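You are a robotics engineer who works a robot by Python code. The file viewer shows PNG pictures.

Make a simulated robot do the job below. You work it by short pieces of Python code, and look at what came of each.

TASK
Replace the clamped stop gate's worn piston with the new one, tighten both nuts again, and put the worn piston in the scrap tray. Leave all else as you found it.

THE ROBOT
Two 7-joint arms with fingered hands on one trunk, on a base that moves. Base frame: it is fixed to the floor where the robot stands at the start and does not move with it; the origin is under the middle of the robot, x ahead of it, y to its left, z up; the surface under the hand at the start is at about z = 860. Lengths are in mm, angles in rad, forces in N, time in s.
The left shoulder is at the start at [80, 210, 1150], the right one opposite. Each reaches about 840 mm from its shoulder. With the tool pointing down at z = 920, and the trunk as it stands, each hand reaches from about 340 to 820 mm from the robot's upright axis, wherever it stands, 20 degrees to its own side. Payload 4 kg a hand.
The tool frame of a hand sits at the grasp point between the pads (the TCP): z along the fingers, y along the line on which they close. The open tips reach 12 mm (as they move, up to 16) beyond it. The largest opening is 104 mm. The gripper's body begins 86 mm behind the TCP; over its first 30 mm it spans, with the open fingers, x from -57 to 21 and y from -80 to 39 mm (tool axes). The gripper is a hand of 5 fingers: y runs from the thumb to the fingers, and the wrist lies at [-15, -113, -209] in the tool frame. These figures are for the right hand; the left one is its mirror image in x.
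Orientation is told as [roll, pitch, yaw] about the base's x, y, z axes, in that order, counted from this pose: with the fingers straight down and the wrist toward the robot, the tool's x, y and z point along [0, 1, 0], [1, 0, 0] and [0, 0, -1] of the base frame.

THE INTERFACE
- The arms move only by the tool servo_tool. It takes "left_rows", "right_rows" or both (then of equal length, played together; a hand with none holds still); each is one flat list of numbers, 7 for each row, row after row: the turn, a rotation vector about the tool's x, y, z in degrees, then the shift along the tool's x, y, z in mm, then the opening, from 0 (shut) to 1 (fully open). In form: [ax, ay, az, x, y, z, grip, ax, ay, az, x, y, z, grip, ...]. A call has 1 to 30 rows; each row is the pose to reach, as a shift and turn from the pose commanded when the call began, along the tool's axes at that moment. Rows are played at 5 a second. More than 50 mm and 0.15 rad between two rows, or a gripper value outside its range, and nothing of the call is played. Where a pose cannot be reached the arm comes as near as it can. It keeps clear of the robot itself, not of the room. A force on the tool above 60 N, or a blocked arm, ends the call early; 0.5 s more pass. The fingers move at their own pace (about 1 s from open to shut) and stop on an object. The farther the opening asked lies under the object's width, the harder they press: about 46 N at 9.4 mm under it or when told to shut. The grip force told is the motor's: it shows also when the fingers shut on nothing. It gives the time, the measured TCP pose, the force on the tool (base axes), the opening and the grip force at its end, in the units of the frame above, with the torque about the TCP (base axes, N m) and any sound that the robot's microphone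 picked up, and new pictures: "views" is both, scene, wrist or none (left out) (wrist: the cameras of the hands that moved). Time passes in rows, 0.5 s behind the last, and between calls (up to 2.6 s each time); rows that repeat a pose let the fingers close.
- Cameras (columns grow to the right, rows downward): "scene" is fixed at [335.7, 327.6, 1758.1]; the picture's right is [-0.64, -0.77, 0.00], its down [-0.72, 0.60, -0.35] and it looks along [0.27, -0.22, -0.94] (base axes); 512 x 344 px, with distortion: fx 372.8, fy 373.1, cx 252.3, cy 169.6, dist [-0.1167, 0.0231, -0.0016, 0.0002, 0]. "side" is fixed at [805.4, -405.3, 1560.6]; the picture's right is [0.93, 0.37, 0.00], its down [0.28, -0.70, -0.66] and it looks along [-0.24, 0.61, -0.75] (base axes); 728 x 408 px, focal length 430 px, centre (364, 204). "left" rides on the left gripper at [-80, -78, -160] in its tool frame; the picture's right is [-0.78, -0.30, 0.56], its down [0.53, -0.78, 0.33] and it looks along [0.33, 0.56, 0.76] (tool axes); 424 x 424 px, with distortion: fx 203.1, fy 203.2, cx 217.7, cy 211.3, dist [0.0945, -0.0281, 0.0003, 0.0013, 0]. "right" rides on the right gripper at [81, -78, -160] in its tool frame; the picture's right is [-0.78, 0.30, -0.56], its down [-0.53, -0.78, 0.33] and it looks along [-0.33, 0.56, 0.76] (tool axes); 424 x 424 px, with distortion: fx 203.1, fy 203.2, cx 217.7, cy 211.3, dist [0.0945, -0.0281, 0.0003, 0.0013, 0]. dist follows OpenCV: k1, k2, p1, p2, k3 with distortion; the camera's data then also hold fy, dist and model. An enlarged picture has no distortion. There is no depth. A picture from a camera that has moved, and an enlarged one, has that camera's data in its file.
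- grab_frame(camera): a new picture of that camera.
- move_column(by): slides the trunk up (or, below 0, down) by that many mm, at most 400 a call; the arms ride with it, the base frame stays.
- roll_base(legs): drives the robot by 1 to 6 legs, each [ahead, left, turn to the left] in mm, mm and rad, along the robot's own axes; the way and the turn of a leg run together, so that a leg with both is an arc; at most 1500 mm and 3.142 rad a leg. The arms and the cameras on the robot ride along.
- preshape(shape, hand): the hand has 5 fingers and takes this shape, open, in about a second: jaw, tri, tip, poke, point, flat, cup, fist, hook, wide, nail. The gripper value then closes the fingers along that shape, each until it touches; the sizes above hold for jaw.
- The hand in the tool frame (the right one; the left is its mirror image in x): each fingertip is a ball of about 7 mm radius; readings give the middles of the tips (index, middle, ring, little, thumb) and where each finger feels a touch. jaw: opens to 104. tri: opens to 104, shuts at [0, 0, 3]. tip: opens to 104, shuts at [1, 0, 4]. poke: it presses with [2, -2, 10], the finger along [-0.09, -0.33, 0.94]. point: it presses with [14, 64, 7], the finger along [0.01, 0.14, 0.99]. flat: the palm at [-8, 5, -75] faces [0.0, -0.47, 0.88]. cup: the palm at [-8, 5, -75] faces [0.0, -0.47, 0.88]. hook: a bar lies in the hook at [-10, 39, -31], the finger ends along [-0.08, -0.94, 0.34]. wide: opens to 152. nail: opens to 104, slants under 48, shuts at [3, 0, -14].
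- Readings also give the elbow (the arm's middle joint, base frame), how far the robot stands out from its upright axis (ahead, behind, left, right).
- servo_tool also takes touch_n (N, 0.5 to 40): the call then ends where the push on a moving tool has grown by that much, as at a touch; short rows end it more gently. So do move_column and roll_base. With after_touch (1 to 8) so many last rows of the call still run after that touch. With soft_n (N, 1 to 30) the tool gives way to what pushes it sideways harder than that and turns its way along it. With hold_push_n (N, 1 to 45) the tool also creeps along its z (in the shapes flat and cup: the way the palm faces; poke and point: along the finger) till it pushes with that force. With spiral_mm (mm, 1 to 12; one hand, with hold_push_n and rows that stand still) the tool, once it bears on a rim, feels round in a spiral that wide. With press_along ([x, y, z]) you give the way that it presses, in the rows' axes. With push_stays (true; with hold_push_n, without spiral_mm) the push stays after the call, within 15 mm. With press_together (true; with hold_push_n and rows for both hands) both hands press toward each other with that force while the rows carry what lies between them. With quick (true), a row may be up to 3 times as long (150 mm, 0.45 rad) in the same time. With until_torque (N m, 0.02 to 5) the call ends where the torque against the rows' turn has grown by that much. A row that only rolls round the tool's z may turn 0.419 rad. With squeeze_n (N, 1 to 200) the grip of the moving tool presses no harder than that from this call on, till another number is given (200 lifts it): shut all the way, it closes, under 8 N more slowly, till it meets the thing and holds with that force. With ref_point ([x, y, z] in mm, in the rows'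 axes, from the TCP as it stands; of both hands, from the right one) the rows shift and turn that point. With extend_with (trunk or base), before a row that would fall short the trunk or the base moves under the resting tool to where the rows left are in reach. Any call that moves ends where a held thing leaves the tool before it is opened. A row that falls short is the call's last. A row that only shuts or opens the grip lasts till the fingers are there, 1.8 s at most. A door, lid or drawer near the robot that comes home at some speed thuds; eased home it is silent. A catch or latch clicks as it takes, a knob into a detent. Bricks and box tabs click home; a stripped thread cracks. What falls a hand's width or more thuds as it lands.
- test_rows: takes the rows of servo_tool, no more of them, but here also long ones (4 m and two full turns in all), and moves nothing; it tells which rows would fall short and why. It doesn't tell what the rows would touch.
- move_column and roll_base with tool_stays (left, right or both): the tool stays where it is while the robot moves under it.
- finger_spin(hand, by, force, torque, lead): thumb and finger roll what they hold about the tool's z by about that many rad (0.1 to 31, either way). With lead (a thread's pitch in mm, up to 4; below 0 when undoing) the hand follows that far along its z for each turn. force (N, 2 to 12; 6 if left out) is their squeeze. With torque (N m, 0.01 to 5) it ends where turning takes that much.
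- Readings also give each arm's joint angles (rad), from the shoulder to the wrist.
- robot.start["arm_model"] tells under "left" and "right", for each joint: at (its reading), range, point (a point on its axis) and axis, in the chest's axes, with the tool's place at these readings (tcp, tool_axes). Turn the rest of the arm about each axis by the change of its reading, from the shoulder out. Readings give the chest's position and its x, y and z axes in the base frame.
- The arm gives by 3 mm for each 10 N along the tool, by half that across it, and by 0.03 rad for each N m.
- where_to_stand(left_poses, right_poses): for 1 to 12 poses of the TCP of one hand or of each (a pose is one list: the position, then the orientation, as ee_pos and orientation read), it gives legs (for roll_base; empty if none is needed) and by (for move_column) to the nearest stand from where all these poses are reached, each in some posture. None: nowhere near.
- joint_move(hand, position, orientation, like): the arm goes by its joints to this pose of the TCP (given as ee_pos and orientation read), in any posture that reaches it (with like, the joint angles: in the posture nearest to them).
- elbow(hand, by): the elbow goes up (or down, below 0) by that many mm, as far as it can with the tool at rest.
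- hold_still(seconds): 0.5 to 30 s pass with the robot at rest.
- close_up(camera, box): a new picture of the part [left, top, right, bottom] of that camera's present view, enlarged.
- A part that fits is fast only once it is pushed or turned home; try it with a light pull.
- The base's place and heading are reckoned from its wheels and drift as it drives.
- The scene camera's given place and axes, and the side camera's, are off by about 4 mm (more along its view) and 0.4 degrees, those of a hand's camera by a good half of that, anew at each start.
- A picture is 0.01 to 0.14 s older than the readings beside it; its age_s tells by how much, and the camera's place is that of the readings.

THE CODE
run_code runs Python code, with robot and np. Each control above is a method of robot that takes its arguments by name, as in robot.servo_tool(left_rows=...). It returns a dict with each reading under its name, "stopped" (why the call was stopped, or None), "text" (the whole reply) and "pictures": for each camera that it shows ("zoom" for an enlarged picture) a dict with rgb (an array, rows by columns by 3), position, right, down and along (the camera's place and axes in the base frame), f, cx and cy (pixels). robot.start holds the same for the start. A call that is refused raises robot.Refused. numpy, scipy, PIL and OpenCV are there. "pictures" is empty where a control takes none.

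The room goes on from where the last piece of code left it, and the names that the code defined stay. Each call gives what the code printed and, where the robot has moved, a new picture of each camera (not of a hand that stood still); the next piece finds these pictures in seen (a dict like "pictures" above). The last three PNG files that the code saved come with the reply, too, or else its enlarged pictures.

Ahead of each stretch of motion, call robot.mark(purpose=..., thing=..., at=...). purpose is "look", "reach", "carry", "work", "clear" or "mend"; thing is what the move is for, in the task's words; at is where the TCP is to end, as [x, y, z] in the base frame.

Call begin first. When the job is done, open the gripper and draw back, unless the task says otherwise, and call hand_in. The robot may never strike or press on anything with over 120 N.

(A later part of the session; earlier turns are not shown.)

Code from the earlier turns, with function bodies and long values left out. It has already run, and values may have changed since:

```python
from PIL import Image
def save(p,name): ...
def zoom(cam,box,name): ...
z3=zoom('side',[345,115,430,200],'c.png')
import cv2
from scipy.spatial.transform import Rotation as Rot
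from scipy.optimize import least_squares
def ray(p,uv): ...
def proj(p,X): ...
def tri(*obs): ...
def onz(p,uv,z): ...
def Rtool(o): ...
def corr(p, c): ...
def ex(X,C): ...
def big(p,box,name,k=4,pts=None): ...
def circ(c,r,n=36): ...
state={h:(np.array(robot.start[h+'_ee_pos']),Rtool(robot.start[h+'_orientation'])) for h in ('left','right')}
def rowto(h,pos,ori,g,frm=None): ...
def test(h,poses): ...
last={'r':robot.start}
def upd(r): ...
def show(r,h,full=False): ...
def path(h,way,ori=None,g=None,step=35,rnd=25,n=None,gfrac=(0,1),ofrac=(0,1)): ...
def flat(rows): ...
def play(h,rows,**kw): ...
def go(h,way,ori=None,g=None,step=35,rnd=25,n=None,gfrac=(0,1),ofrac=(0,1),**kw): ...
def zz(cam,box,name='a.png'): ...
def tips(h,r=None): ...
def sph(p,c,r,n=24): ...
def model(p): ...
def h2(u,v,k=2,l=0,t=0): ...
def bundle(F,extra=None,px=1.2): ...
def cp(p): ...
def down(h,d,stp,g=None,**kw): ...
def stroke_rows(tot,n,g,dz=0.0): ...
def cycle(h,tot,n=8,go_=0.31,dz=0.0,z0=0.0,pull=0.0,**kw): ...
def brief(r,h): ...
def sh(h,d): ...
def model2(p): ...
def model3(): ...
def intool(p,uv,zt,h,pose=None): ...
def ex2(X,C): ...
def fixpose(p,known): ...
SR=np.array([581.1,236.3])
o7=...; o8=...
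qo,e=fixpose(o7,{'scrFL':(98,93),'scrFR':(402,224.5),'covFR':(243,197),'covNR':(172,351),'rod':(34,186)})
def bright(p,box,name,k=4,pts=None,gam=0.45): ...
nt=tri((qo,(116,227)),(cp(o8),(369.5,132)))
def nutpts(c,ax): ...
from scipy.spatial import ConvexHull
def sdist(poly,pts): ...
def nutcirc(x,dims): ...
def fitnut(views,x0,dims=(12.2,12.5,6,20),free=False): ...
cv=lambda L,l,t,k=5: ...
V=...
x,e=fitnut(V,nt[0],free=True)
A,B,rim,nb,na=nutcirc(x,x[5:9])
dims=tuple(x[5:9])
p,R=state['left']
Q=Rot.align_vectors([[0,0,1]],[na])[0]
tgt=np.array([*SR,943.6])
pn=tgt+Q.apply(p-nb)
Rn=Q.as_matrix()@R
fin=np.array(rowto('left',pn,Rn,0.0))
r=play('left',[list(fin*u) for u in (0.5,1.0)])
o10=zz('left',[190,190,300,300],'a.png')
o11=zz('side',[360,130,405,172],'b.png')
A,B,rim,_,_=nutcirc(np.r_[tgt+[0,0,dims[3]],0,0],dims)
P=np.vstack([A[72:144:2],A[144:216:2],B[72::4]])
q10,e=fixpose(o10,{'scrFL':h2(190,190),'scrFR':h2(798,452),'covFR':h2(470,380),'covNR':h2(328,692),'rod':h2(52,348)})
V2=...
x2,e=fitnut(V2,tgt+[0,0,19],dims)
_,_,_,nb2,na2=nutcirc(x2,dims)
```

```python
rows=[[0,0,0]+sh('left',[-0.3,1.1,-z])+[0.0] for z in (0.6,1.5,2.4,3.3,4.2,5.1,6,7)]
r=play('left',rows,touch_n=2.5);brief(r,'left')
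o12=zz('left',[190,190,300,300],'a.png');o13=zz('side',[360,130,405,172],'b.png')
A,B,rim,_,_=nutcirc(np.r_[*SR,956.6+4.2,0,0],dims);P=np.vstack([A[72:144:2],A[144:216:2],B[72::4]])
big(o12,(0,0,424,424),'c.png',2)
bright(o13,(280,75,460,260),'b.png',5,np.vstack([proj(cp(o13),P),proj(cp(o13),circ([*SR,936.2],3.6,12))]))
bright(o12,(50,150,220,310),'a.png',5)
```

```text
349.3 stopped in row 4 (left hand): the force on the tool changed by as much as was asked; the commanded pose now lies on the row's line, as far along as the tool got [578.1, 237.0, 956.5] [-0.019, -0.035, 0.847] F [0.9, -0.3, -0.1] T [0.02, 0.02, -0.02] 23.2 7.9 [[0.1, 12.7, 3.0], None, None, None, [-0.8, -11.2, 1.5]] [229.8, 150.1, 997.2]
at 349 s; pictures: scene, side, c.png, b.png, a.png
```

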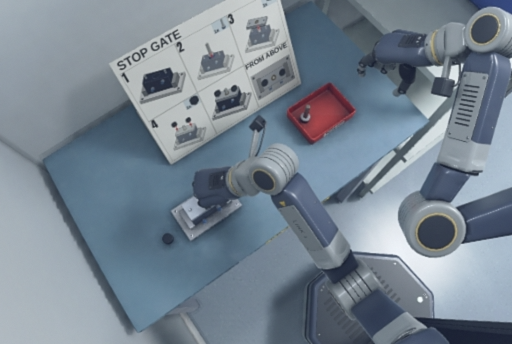

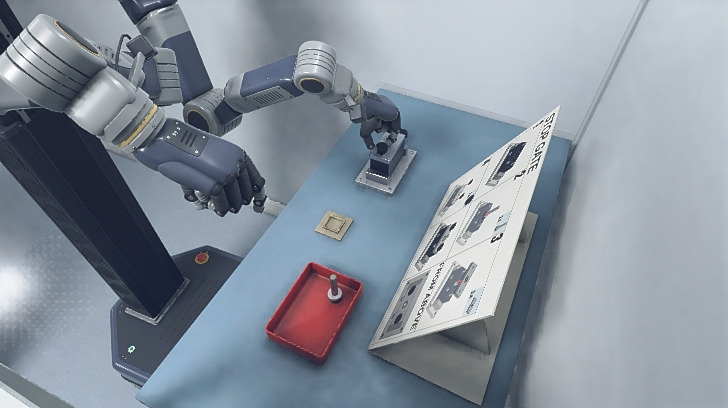

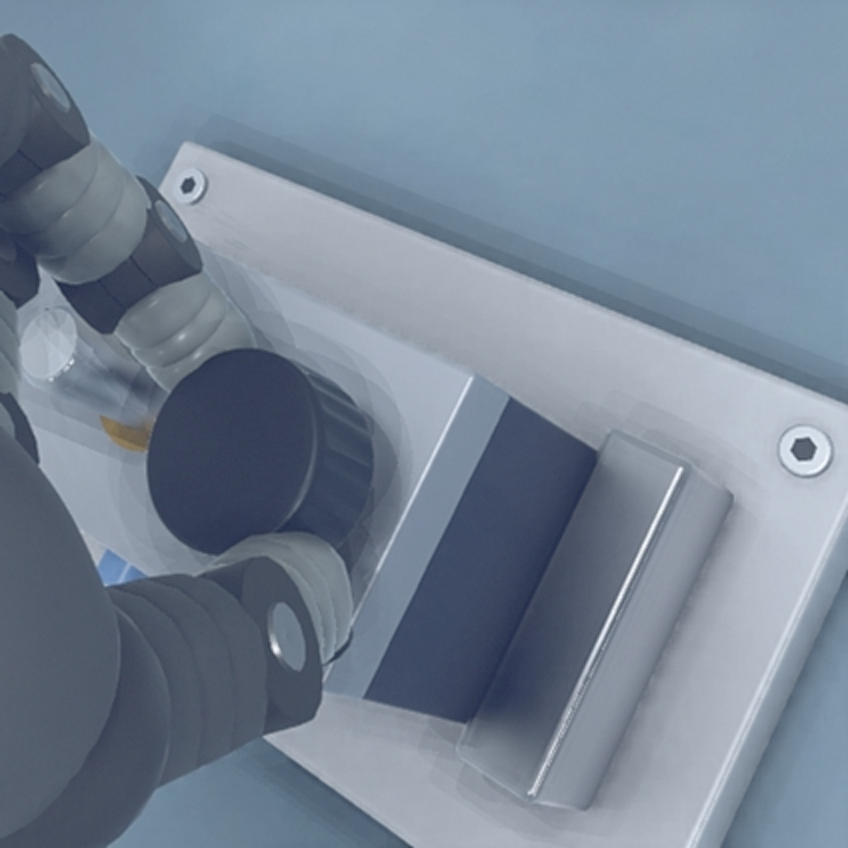

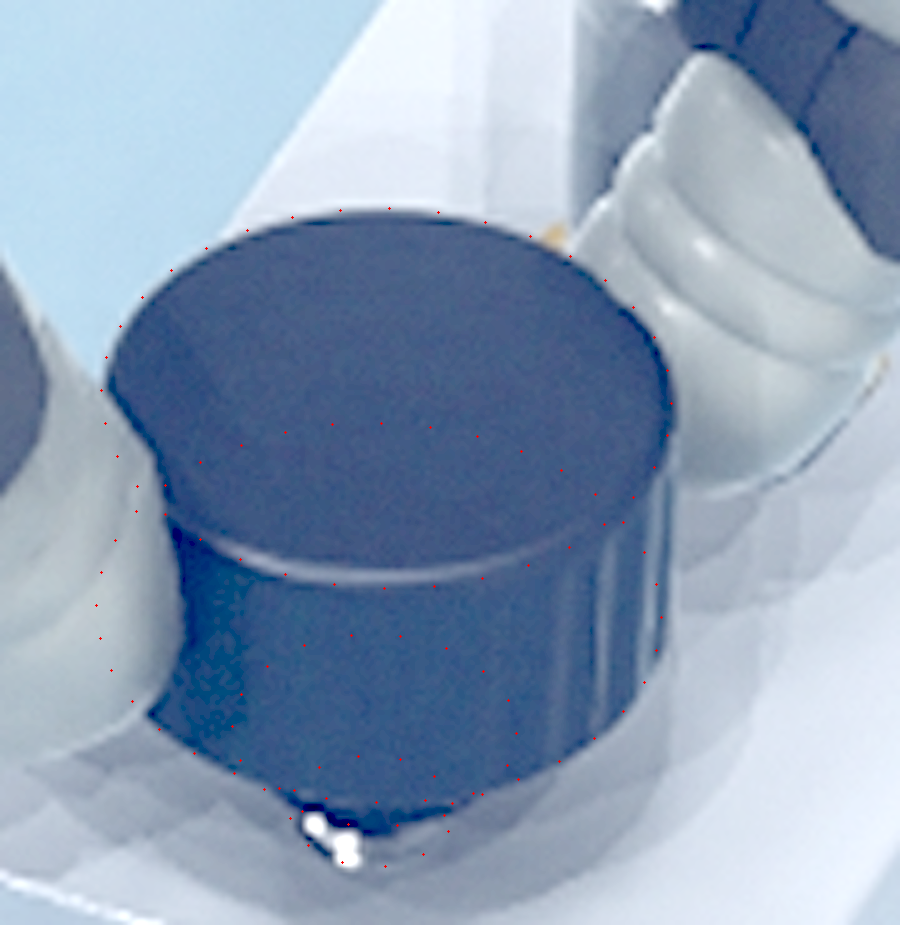

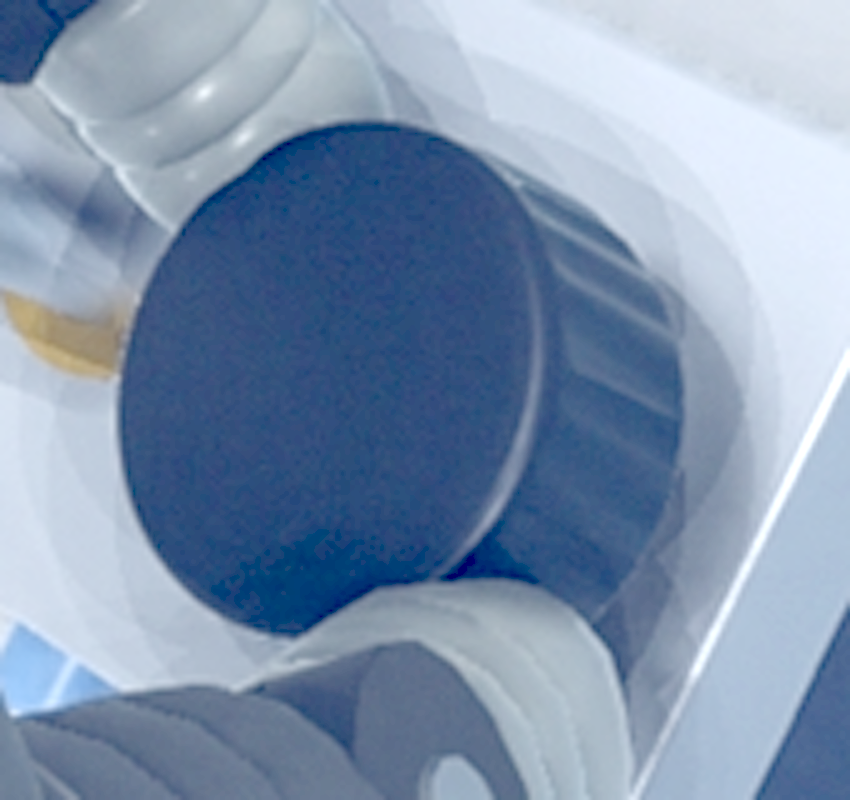

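```python
def axis_stroke(h,tot,n,c_tool,g=0.0,dz=0.0):
    p,R=state[h];c=p+R@np.array(c_tool);rows=[]
    for t in np.arange(1,n+1)/n:
        u=0.85*t+0.15*(3*t*t-2*t**3);Q=Rot.from_rotvec([0,0,-tot*u]).as_matrix()
        rows.append(rowto(h,c+Q@(p-c)-[0,0,dz*u],Q@R,g))
    return rows
robot.mark(purpose='work',thing='right nut',at=[581,236.3,953])
rows=axis_stroke('left',1.95,15,[-0.4,0.8,2.5])
print(robot.test_rows(left_rows=flat(rows))['text'].split('\n')[0])
r=play('left',rows,hold_push_n=3,until_torque=0.12);show(r,'left');print(r['left_elbow'])
on=1.95
o14=zz('left',[190,190,300,300],'a.png');o15=zz('side',[360,130,405,172],'b.png')
```

```text
every row is in reach
t 352.8 stopped: None
   ee_pos [578.7, 239.1, 954.7];   orientation [-0.017, -0.037, -1.102];   wrist_force [2.8, -0.2, 1.6];   torque [0.02, -0.03, 0.07];   finger_gap 23.9;   grip_force 7.7;
   | left_fingertips: [[0.2, 18.1, 2.9], [9.1, -2.0, -58.9], [25.0, -4.3, -65.2], [36.9, -4.8, -71.2], [1.2, -14.8, 2.8]]
   | left_touch: [[0.2, 13.9, 3.1], -, -, -, [1.5, -9.9, 1.2]]
   | left joints allow a turn about the tool's z of: [1.047, -3.665]
[287.2, 243.9, 1037.2]
at 353 s; pictures: scene, left, side, a.png, b.png
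```

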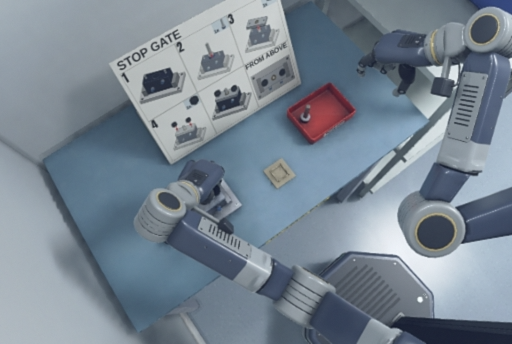

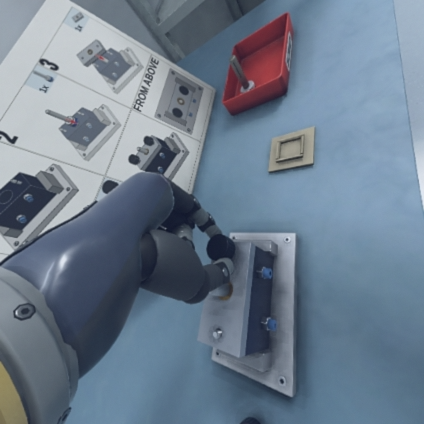

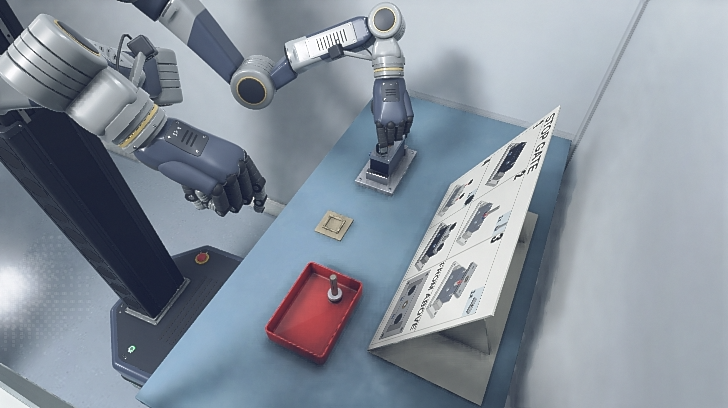

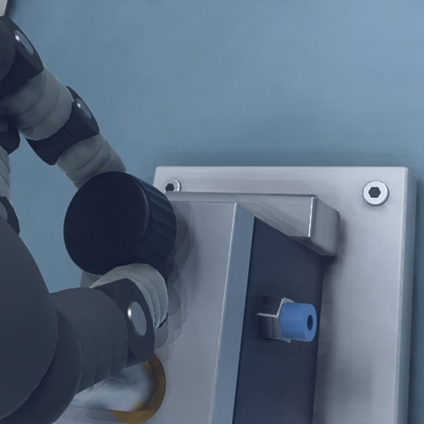

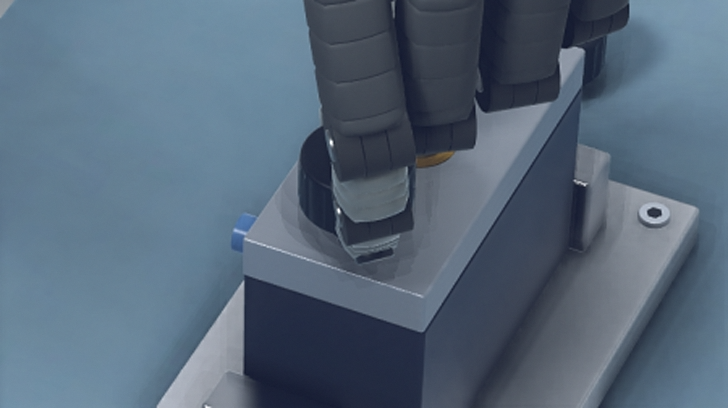

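```python
r=play('left',[[0,0,0]+sh('left',[0,0,1.3*(i+1)])+[0.0] for i in range(5)],touch_n=4);brief(r,'left')
o16=zz('left',[190,190,300,300],'a.png');o17=zz('side',[360,130,405,172],'b.png')
```

```text
354.2 stopped in row 4 (left hand): the force on the tool changed by as much as was asked; the commanded pose now lies on the row's line, as far along as the tool got [578.6, 239.2, 955.1] [-0.017, -0.037, -1.102] F [2.8, 0.0, -0.5] T [0.0, -0.03, 0.04] 23.9 8.4 [[0.0, 14.3, 3.6], None, None, None, [0.5, -10.0, 0.3]] [287.2, 243.9, 1037.2]
at 354 s; pictures: scene, side, a.png, b.png
```

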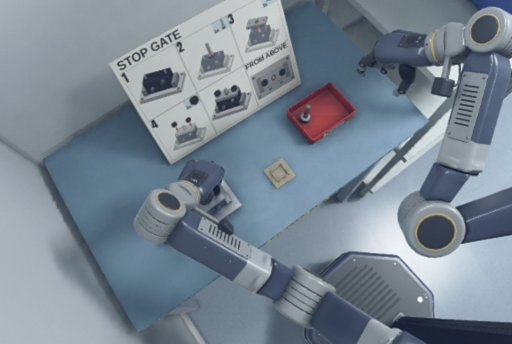

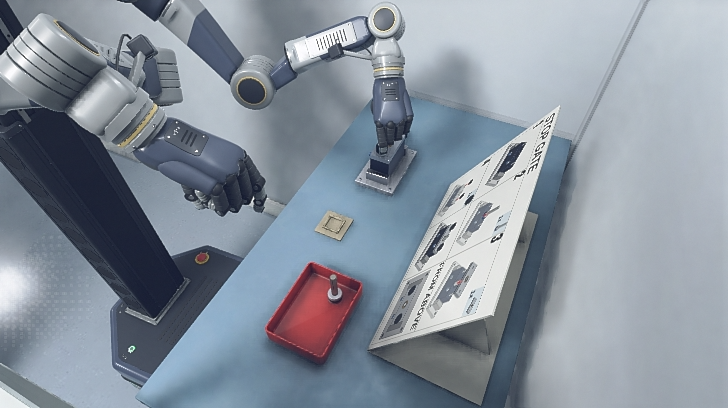

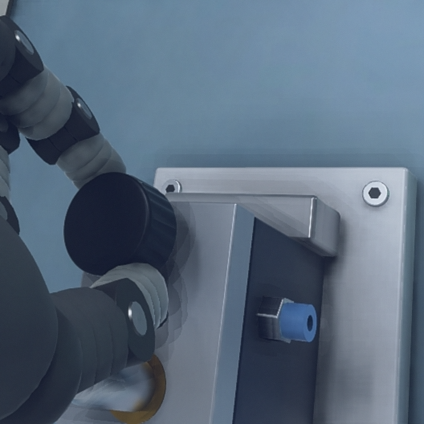

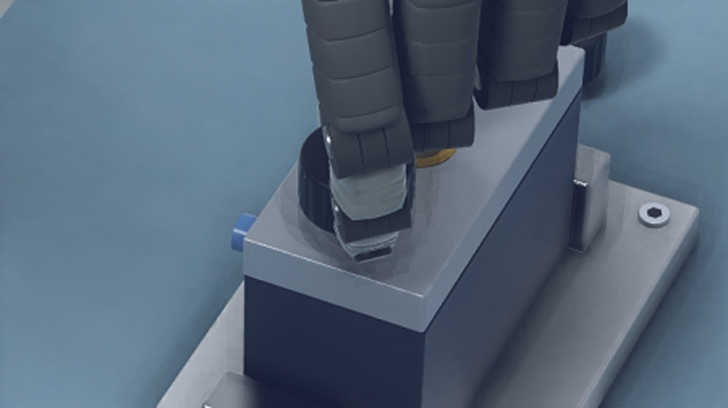

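```python
def ease(n): return [(0.6*t+0.4*(3*t*t-2*t**3)) for t in np.arange(1,n+1)/n]
def recycle(h,c,y0,y1,n=8,go_=0.31,dz=0.31,**kw):
    """open, level and centre on c, swing back from yaw y1 to y0, shut, turn to y1"""
    c=np.array(c,float)
    rows=[rowto(h,(state[h][0]+c)/2,[last['r'][h+'_orientation'][0]/2,last['r'][h+'_orientation'][1]/2,y1],go_),rowto(h,c,[0,0,y1+np.sign(y0-y1)*0.1],go_)]
    ya=y1+np.sign(y0-y1)*0.1
    rows+=[rowto(h,c,[0,0,ya+(y0-ya)*u],go_) for u in ease(n-1)]
    rows+=[rowto(h,c,[0,0,y0],0.0)]
    rows+=[rowto(h,c-[0,0,dz*u],[0,0,y0+(y1-y0)*u],0.0) for u in ease(n)]
    t=robot.test_rows(**{h+'_rows':flat(rows)})['text'].split('\n')[0]
    if 'every row' not in t: raise RuntimeError(t)
    return play(h,rows,**kw)
r=recycle('left',[580.6,236.6,956.8],0.85,-1.1,squeeze_n=8);on+=1.95;brief(r,'left')
for i in range(3):
    if r['stopped'] or np.linalg.norm(r['left_wrist_force'])>6 or abs(r['left_torque'][2])>0.12 or r.get('left_touch') is None: break
    r=cycle('left',1.95,dz=0.31,squeeze_n=8);on+=1.95;brief(r,'left')
print(on)
o18=zz('left',[190,190,300,300],'a.png');o19=zz('side',[360,130,405,172],'b.png')
```

```text
359.5 None [582.1, 234.4, 957.3] [0.01, -0.005, -1.103] F [-0.3, -1.8, 0.1] T [-0.02, 0.01, 0.05] 21.2 8.0 [[-0.6, 11.4, 4.3], None, None, None, [-0.1, -13.1, 3.1]] [284.1, 243.1, 1036.0]  
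365.3 None [579.7, 235.7, 958.0] [0.003, -0.003, -1.1] F [-1.0, -1.7, -0.2] T [-0.01, -0.04, 0.03] 15.7 3.8 [[-0.8, 11.0, 4.5], None, None, None, [-1.2, -13.2, 2.1]] [286.8, 243.1, 1039.9]  
370.9 None [580.1, 236.2, 957.5] [0.001, -0.001, -1.097] F [-2.5, -1.1, 0.2] T [0.02, 0.0, 0.04] 22.7 7.7 [[-0.1, 11.6, 1.6], None, None, None, [0.2, -13.2, 0.5]] [288.2, 243.0, 1038.5]  
376.6 None [579.9, 235.7, 958.2] [0.005, 0.001, -1.101] F [-1.5, -2.7, 0.1] T [0.0, -0.02, -0.02] 21.4 8.0 [[-1.0, 12.4, 3.3], None, None, None, [0.7, -12.2, 2.6]] [284.0, 246.2, 1036.1]  
9.75
at 377 s; pictures: scene, side, a.png, b.png
```

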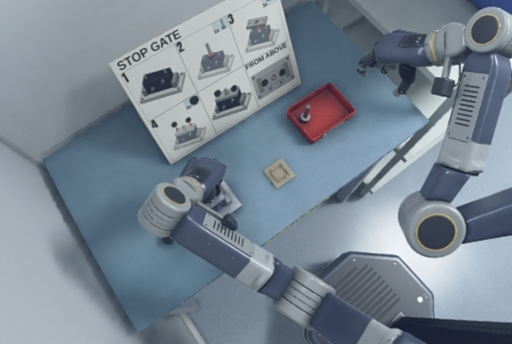

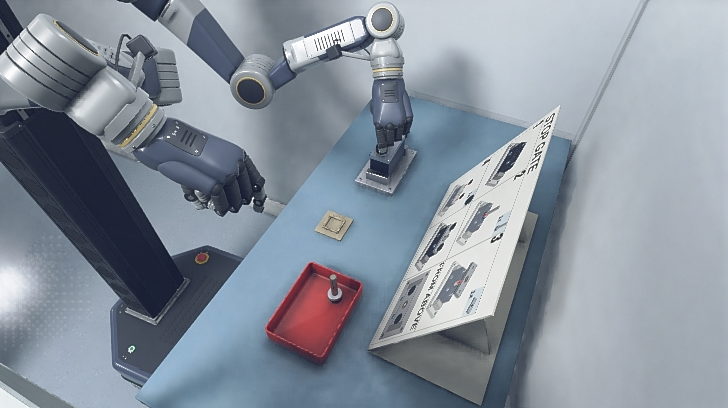

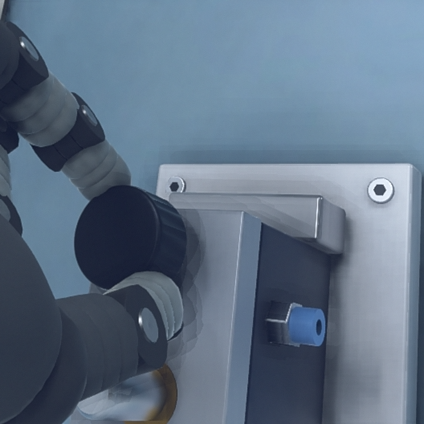

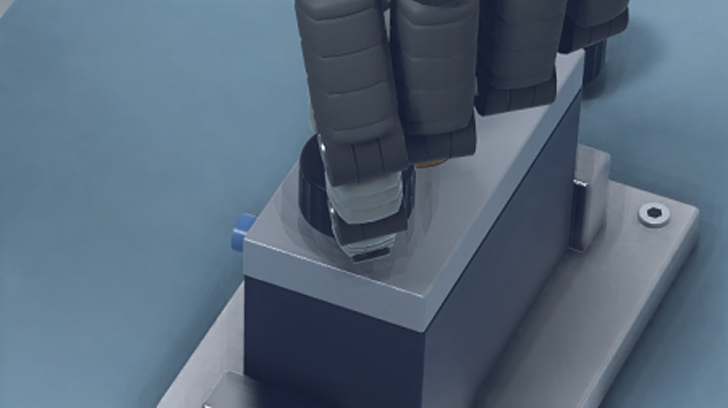

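```python
for i in range(7):
    r=cycle('left',1.95,dz=0.31,z0=1.6 if i==0 else 0.0,squeeze_n=8);on+=1.95;brief(r,'left')
    if r['stopped'] or np.linalg.norm(r['left_wrist_force'])>6 or abs(r['left_torque'][2])>0.1 or r.get('left_touch') is None: break
print(on)
o20=zz('left',[190,190,300,300],'a.png');o21=zz('side',[360,130,405,172],'b.png')
A,B,rim,_,_=nutcirc(np.r_[*SR,956.6,0,0],dims);P=np.vstack([A[72:144:2],A[144:216:2],B[72::4]])
bright(o21,(280,95,460,280),'b.png',5,proj(cp(o21),P))
```

```text
381.8 None [581.4, 234.9, 954.8] [0.007, 0.001, -1.101] F [-1.7, -0.3, 0.2] T [0.0, 0.02, 0.03] 20.1 7.7 [[-1.0, 11.3, 4.7], None, None, None, [-1.5, -13.6, 1.5]] [286.7, 241.8, 1039.2]  
387.7 None [581.5, 235.0, 954.8] [0.005, -0.002, -1.098] F [-0.8, -1.5, 0.2] T [-0.01, 0.02, 0.02] 20.7 3.4 [[-0.5, 11.3, 2.8], None, None, None, [-0.9, -12.9, 0.3]] [288.4, 242.4, 1036.9]  
393.4 None [580.1, 235.5, 955.9] [0.004, 0.002, -1.103] F [-3.0, -0.8, 0.7] T [-0.03, 0.05, 0.06] 19.9 8.1 [[0.7, 12.0, 3.7], None, None, None, [-1.0, -12.3, 2.6]] [285.0, 241.0, 1037.7]  
399.2 None [580.5, 236.1, 953.9] [0.005, -0.003, -1.095] F [-0.5, -0.6, 0.0] T [-0.04, 0.01, 0.03] 17.6 8.2 [[-2.0, 10.9, 4.1], None, None, None, [-0.7, -12.9, 2.0]] [285.4, 243.8, 1037.8]  
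404.8 None [580.6, 236.0, 953.5] [0.002, -0.006, -1.095] F [-0.5, -2.1, 0.2] T [-0.04, -0.03, 0.03] 16.8 8.4 [[-0.1, 11.1, 4.3], None, None, None, [-2.3, -13.2, 2.2]] [287.3, 240.2, 1037.9]  
410.3 None [580.1, 236.9, 952.1] [0.003, 0.001, -1.099] F [-1.5, 0.3, 0.2] T [0.05, 0.02, 0.02] 20.7 8.0 [[-0.4, 10.6, 3.5], None, None, None, [-0.8, -11.7, 1.9]] [287.4, 241.4, 1038.1]  
415.9 None [579.9, 237.2, 952.6] [0.004, -0.001, -1.099] F [-2.6, 0.2, 0.5] T [-0.03, -0.02, 0.04] 21.4 7.6 [[-1.2, 12.0, 2.8], None, None, None, [-1.8, -11.8, 3.0]] [284.2, 243.2, 1035.2]  
23.399999999999995
at 416 s; pictures: scene, left, side, a.png, b.png
```

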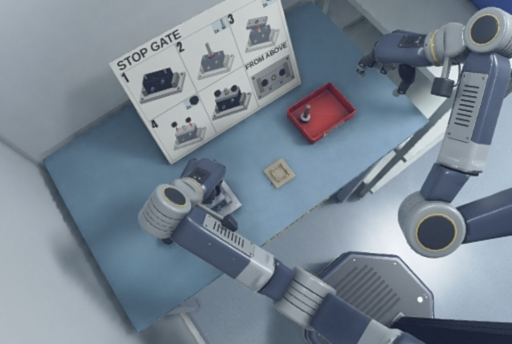

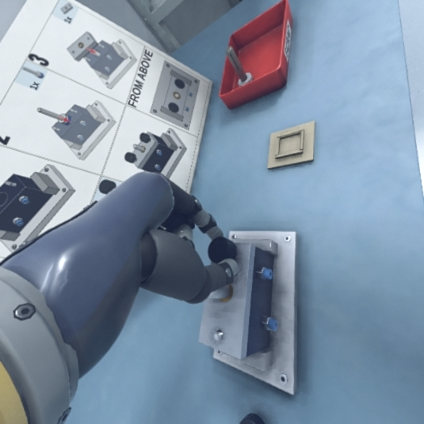

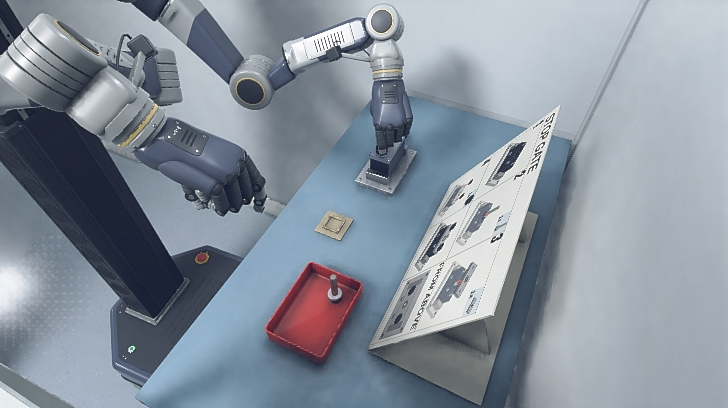

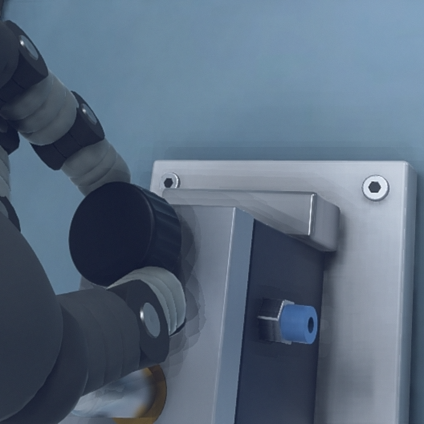

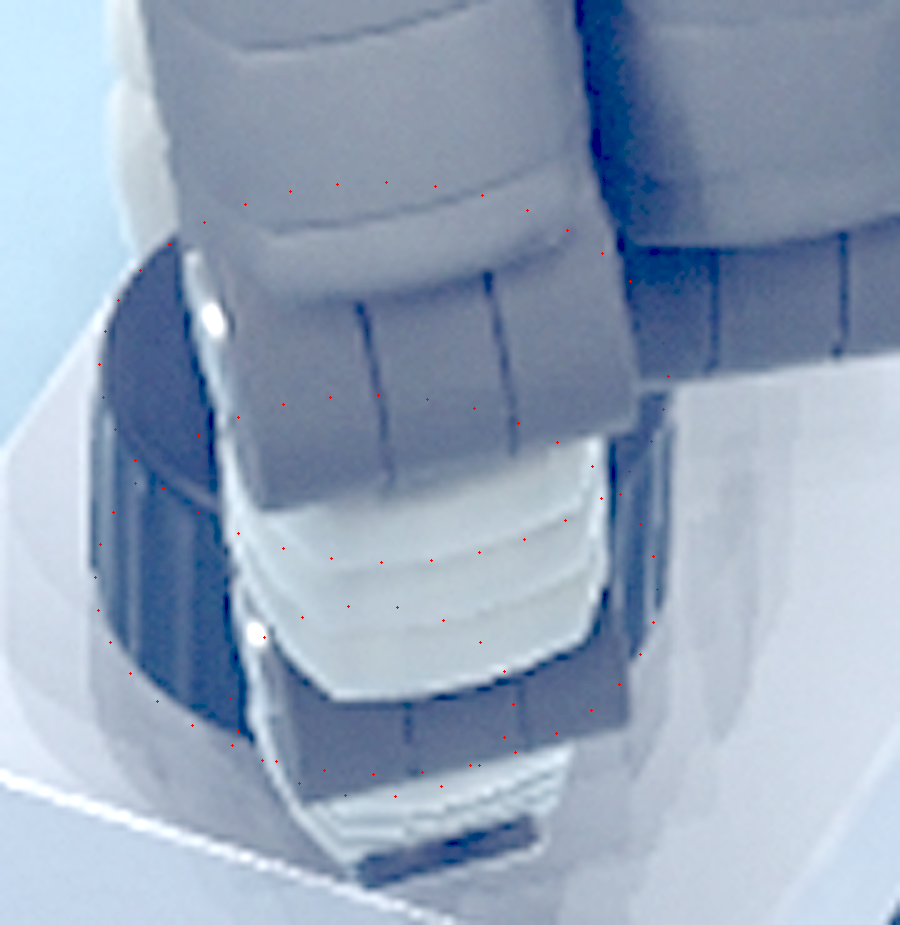

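```python
def regrip(h,tot,n=7,go_=0.31,z0=0.0,**kw):
    rows=[[0,0,0,0,0,0,go_]]+stroke_rows(-tot,n,go_,dz=z0)
    rows+=[[0,0,rows[-1][2],0,0,z0,0.0]]
    return play(h,rows,**kw)
def run_to_seat(h,nmax=3):
    global on
    for i in range(nmax):
        y=last['r'][h+'_orientation'][2]
        r=regrip(h,YHI-y,squeeze_n=10);y0=r[h+'_orientation'][2]
        r=play(h,stroke_rows(y0-YLO,11,0,dz=0.2),until_torque=0.1);on+=y0-r[h+'_orientation'][2];brief(r,h)
        if r['stopped'] or abs(r[h+'_torque'][2])>0.1: break
    return r
YHI,YLO=0.85,-1.1
r=run_to_seat('left');print(on);print(r['text'][-400:])
o22=zz('left',[190,190,300,300],'a.png');o23=zz('side',[360,130,405,172],'b.png')
bright(o23,(280,95,460,280),'b.png',5,proj(cp(o23),P))
```

```text
422.4 None [580.5, 236.9, 951.7] [-0.002, -0.006, -1.102] F [-1.2, -0.1, 0.0] T [-0.01, 0.03, 0.04] 18.4 9.9 [[-1.2, 11.2, 4.6], None, None, None, [0.0, -11.8, 2.2]] [284.6, 245.5, 1036.7]  
429.1 None [580.3, 237.1, 953.3] [-0.001, 0.002, -1.094] F [-1.0, -2.9, -0.1] T [0.0, -0.02, 0.05] 19.6 9.4 [[0.5, 11.2, 3.4], None, None, None, [-1.7, -12.5, 1.5]] [285.6, 239.1, 1033.9]  
435.7 stopped in row 8 (left hand): the torque grew by the amount asked; the commanded pose is now the measured one [582.3, 236.8, 951.9] [0.005, -0.005, -0.487] F [-0.2, -1.0, -0.9] T [-0.01, -0.01, 0.1] 19.5 9.6 [[-0.7, 11.3, 3.9], None, None, None, [-0.6, -12.9, 0.6]] [243.7, 211.5, 1001.8]  
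28.628999999999994
low a turn about the tool's z of: [1.745, -3.142]
trunk travel left (down, up): [-629.0, 211.0]
robot x, y, heading: [-1.9, 1.9, -0.002]
stands out: [632.0, 270.0, 355.0, 300.0]
chest position: [4.5, 0.4, 1255.8]
chest axes: [[1.0, 0.0, -0.0027], [0.0, 1.0, -0.0006], [0.0027, 0.0006, 1.0]]
stopped in row 8 (left hand): the torque grew by the amount asked; the commanded pose is now the measured one
at 436 s; pictures: scene, left, side, a.png, b.png
```

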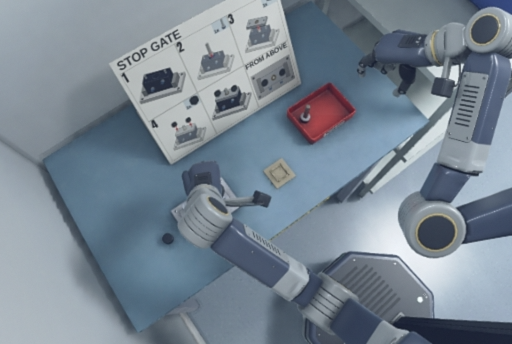

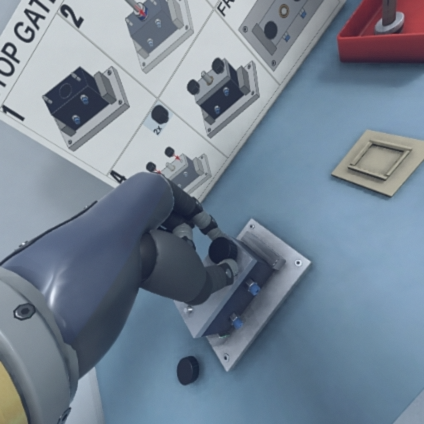

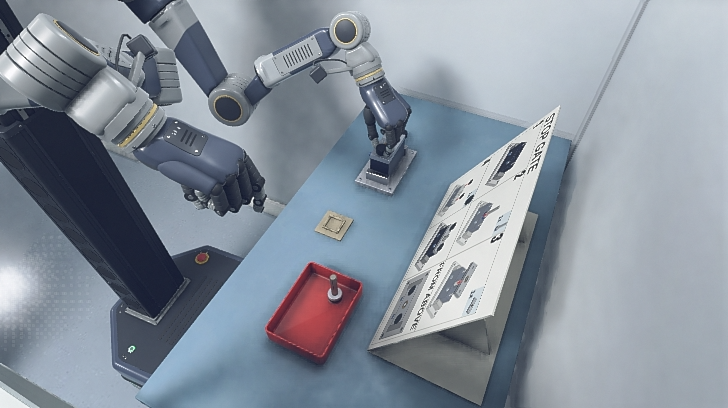

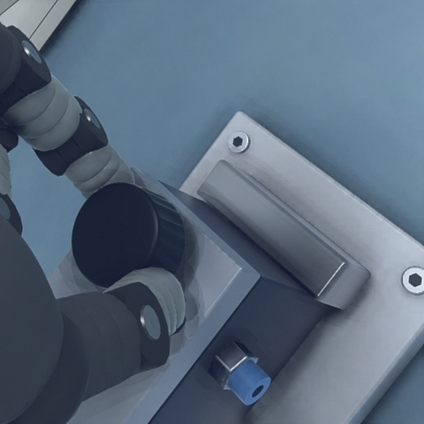

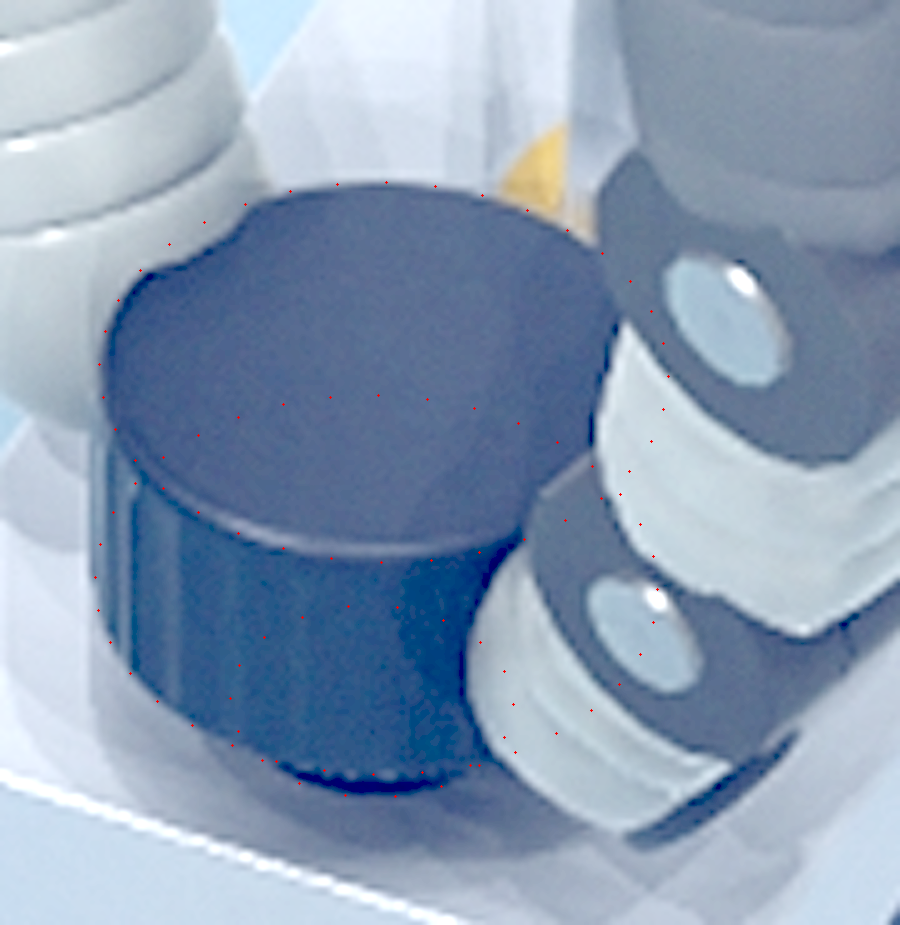

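```python
rows=[[0,0,0,0,0,0,0.0]]+[[0,0,2.0*(i+1),0,0,0,0] for i in range(16)]
r=play('left',rows,squeeze_n=32,until_torque=0.24);show(r,'left')
o24=zz('left',[190,190,300,300],'a.png');o25=zz('side',[360,130,405,172],'b.png')
bright(o25,(280,95,460,280),'b.png',5,proj(cp(o25),P))
```

```text
t 439.4 stopped: None
   ee_pos [580.9, 237.0, 951.5];   orientation [0.001, -0.003, -1.045];   wrist_force [-1.3, -0.3, 0.8];   torque [-0.07, -0.04, 0.19];   finger_gap 15.1;   grip_force 32.4;
   | left_fingertips: [[-0.8, 15.8, 3.8], [7.7, -1.7, -58.6], [25.2, -5.5, -65.7], [37.5, -5.6, -70.3], [-1.3, -16.0, 1.6]]
   | left_touch: [[-0.8, 11.4, 3.9], -, -, -, [-0.5, -11.6, 1.6]]
   | left joints allow a turn about the tool's z of: [1.222, -3.665]
at 439 s; pictures: scene, left, side, a.png, b.png
```

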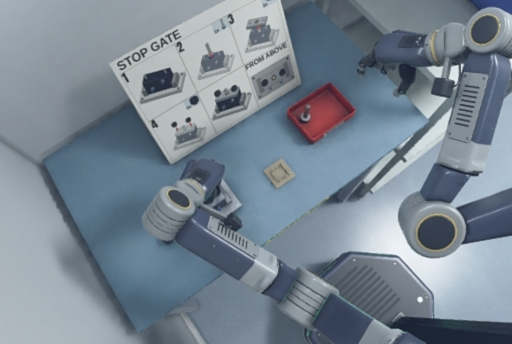

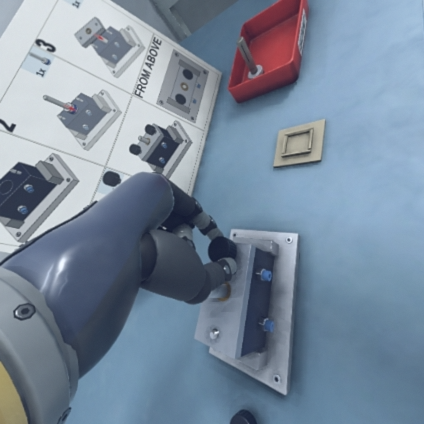

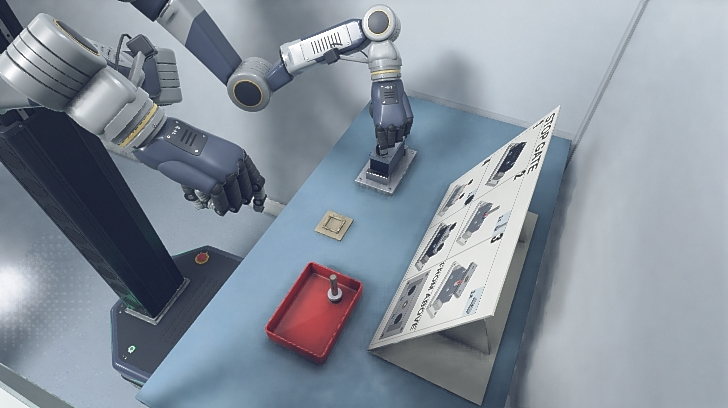

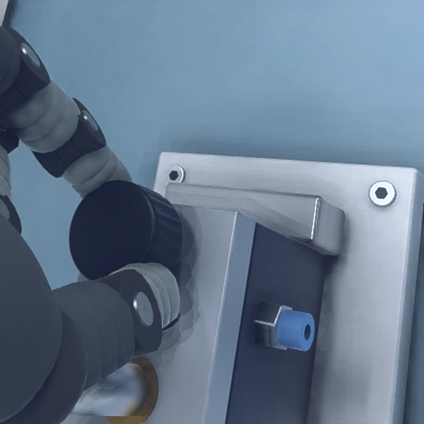

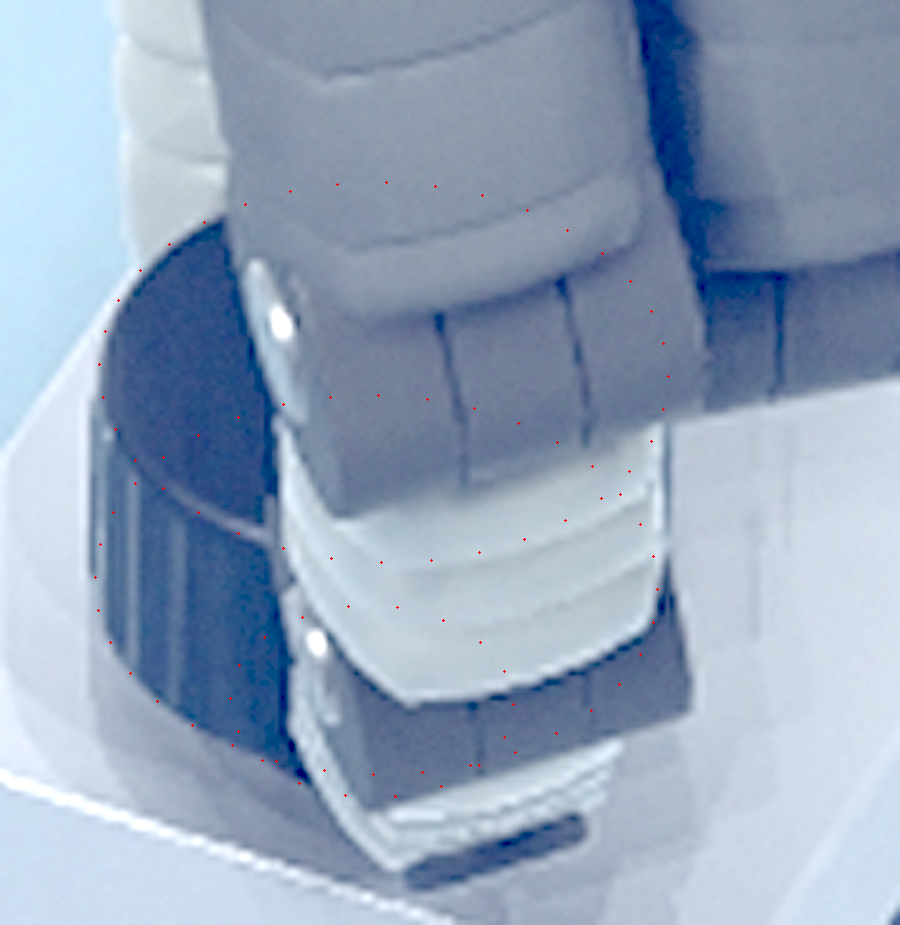

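```python
def unwrap(p,c,zt,a0=-200,a1=20,k=4):
    a=np.radians(np.arange(a0*k,a1*k)/k);zs=np.linspace(zt-1.2,zt-11.5,50)
    Pp=np.array([[c[0]+12.1*np.cos(t),c[1]+12.1*np.sin(t),z] for z in zs for t in a])
    uv=proj(p['q'] if 'q' in p else cp(p),Pp).reshape(len(zs),len(a),2).astype(np.float32)
    return cv2.remap(np.asarray(p['rgb']).astype(np.uint8),uv[...,0],uv[...,1],cv2.INTER_CUBIC)
def strip(ims,name):
    out=[]
    for im in ims:
        g=im.astype(float).mean(2);g=np.clip((g-12)/60,0,1)**0.7*255;out+=[g,np.full((6,g.shape[1]),255.)]
    Image.fromarray(np.vstack(out).astype(np.uint8)).resize((out[0].shape[1],int(sum(o.shape[0] for o in out)*2))).save(name)
strip([unwrap(z3,SR,956.6,-170,30),unwrap(o21,SR,957.2,-170,30),unwrap(o23,SR,956.6,-170,30),unwrap(o25,SR,956.6,-170,30)],'a.png')
bright(o22,(50,160,220,310),'b.png',5);bright(o24,(50,160,220,310),'c.png',5)
```

```text
at 439 s; pictures: a.png, b.png, c.png
```

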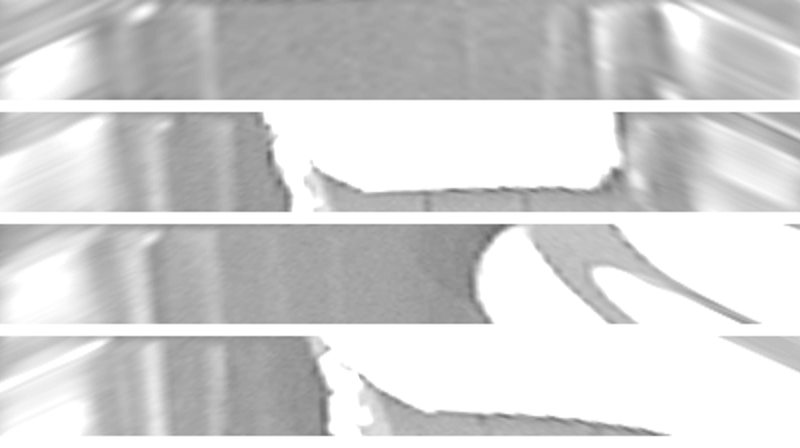

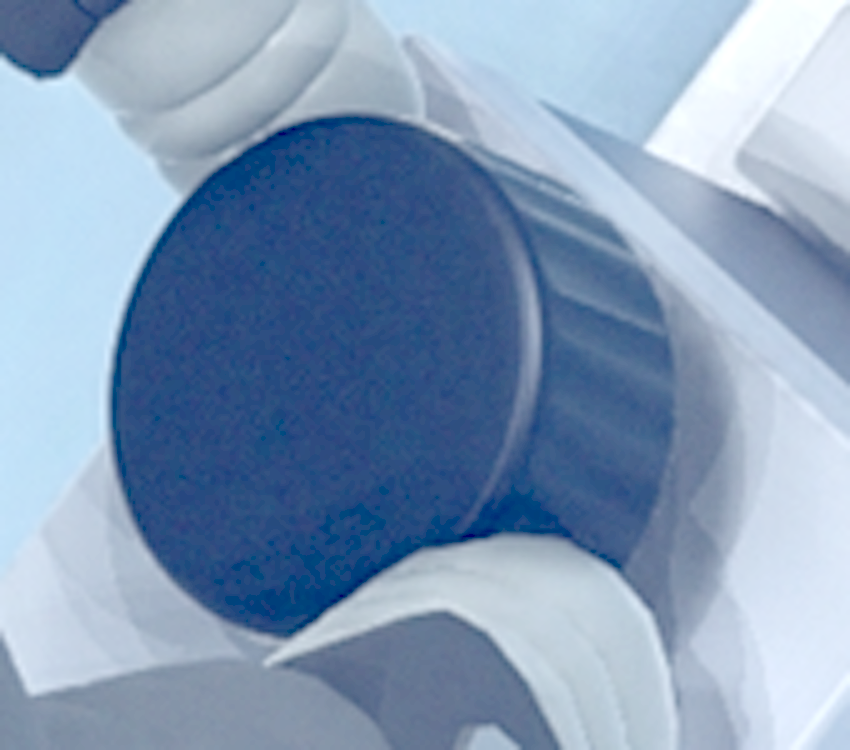

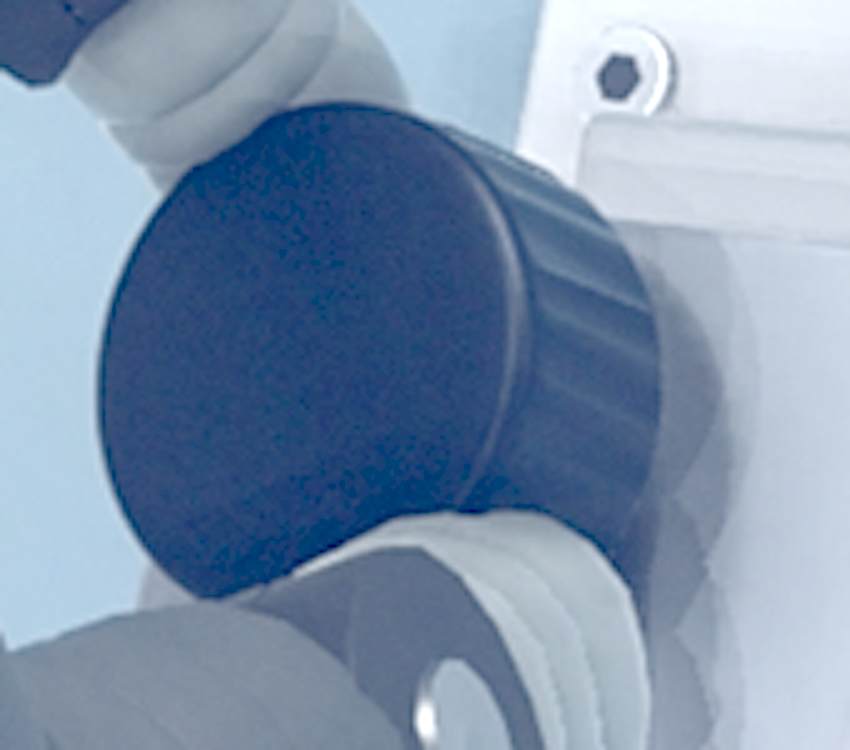

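```python
rows=[[0,0,0,0,0,0,0.0]]+[[0,0,2.0*(i+1),0,0,0,0] for i in range(5)]
r=play('left',rows,squeeze_n=45,until_torque=0.2);show(r,'left')
o26=zz('left',[190,190,300,300],'a.png');o27=zz('side',[360,130,405,172],'b.png')
strip([unwrap(z3,SR,956.6,-170,30),unwrap(o23,SR,956.6,-170,30),unwrap(o25,SR,956.6,-170,30),unwrap(o27,SR,956.6,-170,30)],'a.png')
bright(o27,(280,95,460,280),'b.png',5,proj(cp(o27),P));bright(o26,(50,160,220,310),'c.png',5)
```

```text
t 440.9 stopped: None
   ee_pos [579.2, 239.9, 950.7];   orientation [0.003, -0.001, -1.218];   wrist_force [-3.2, 7.4, 0.1];   torque [-0.1, -0.04, 0.25];   finger_gap 21.7;   grip_force 44.9;
   | left_fingertips: [[-0.4, 19.0, 2.6], [7.7, -1.7, -58.6], [25.2, -5.5, -65.7], [37.5, -5.6, -70.3], [-1.1, -11.8, 1.0]]
   | left_touch: [[-1.4, 14.9, 3.5], -, -, -, [-1.3, -8.5, 1.2]]
   | left joints allow a turn about the tool's z of: [1.047, -3.84]
at 441 s; pictures: scene, left, side, a.png, b.png, c.png
```

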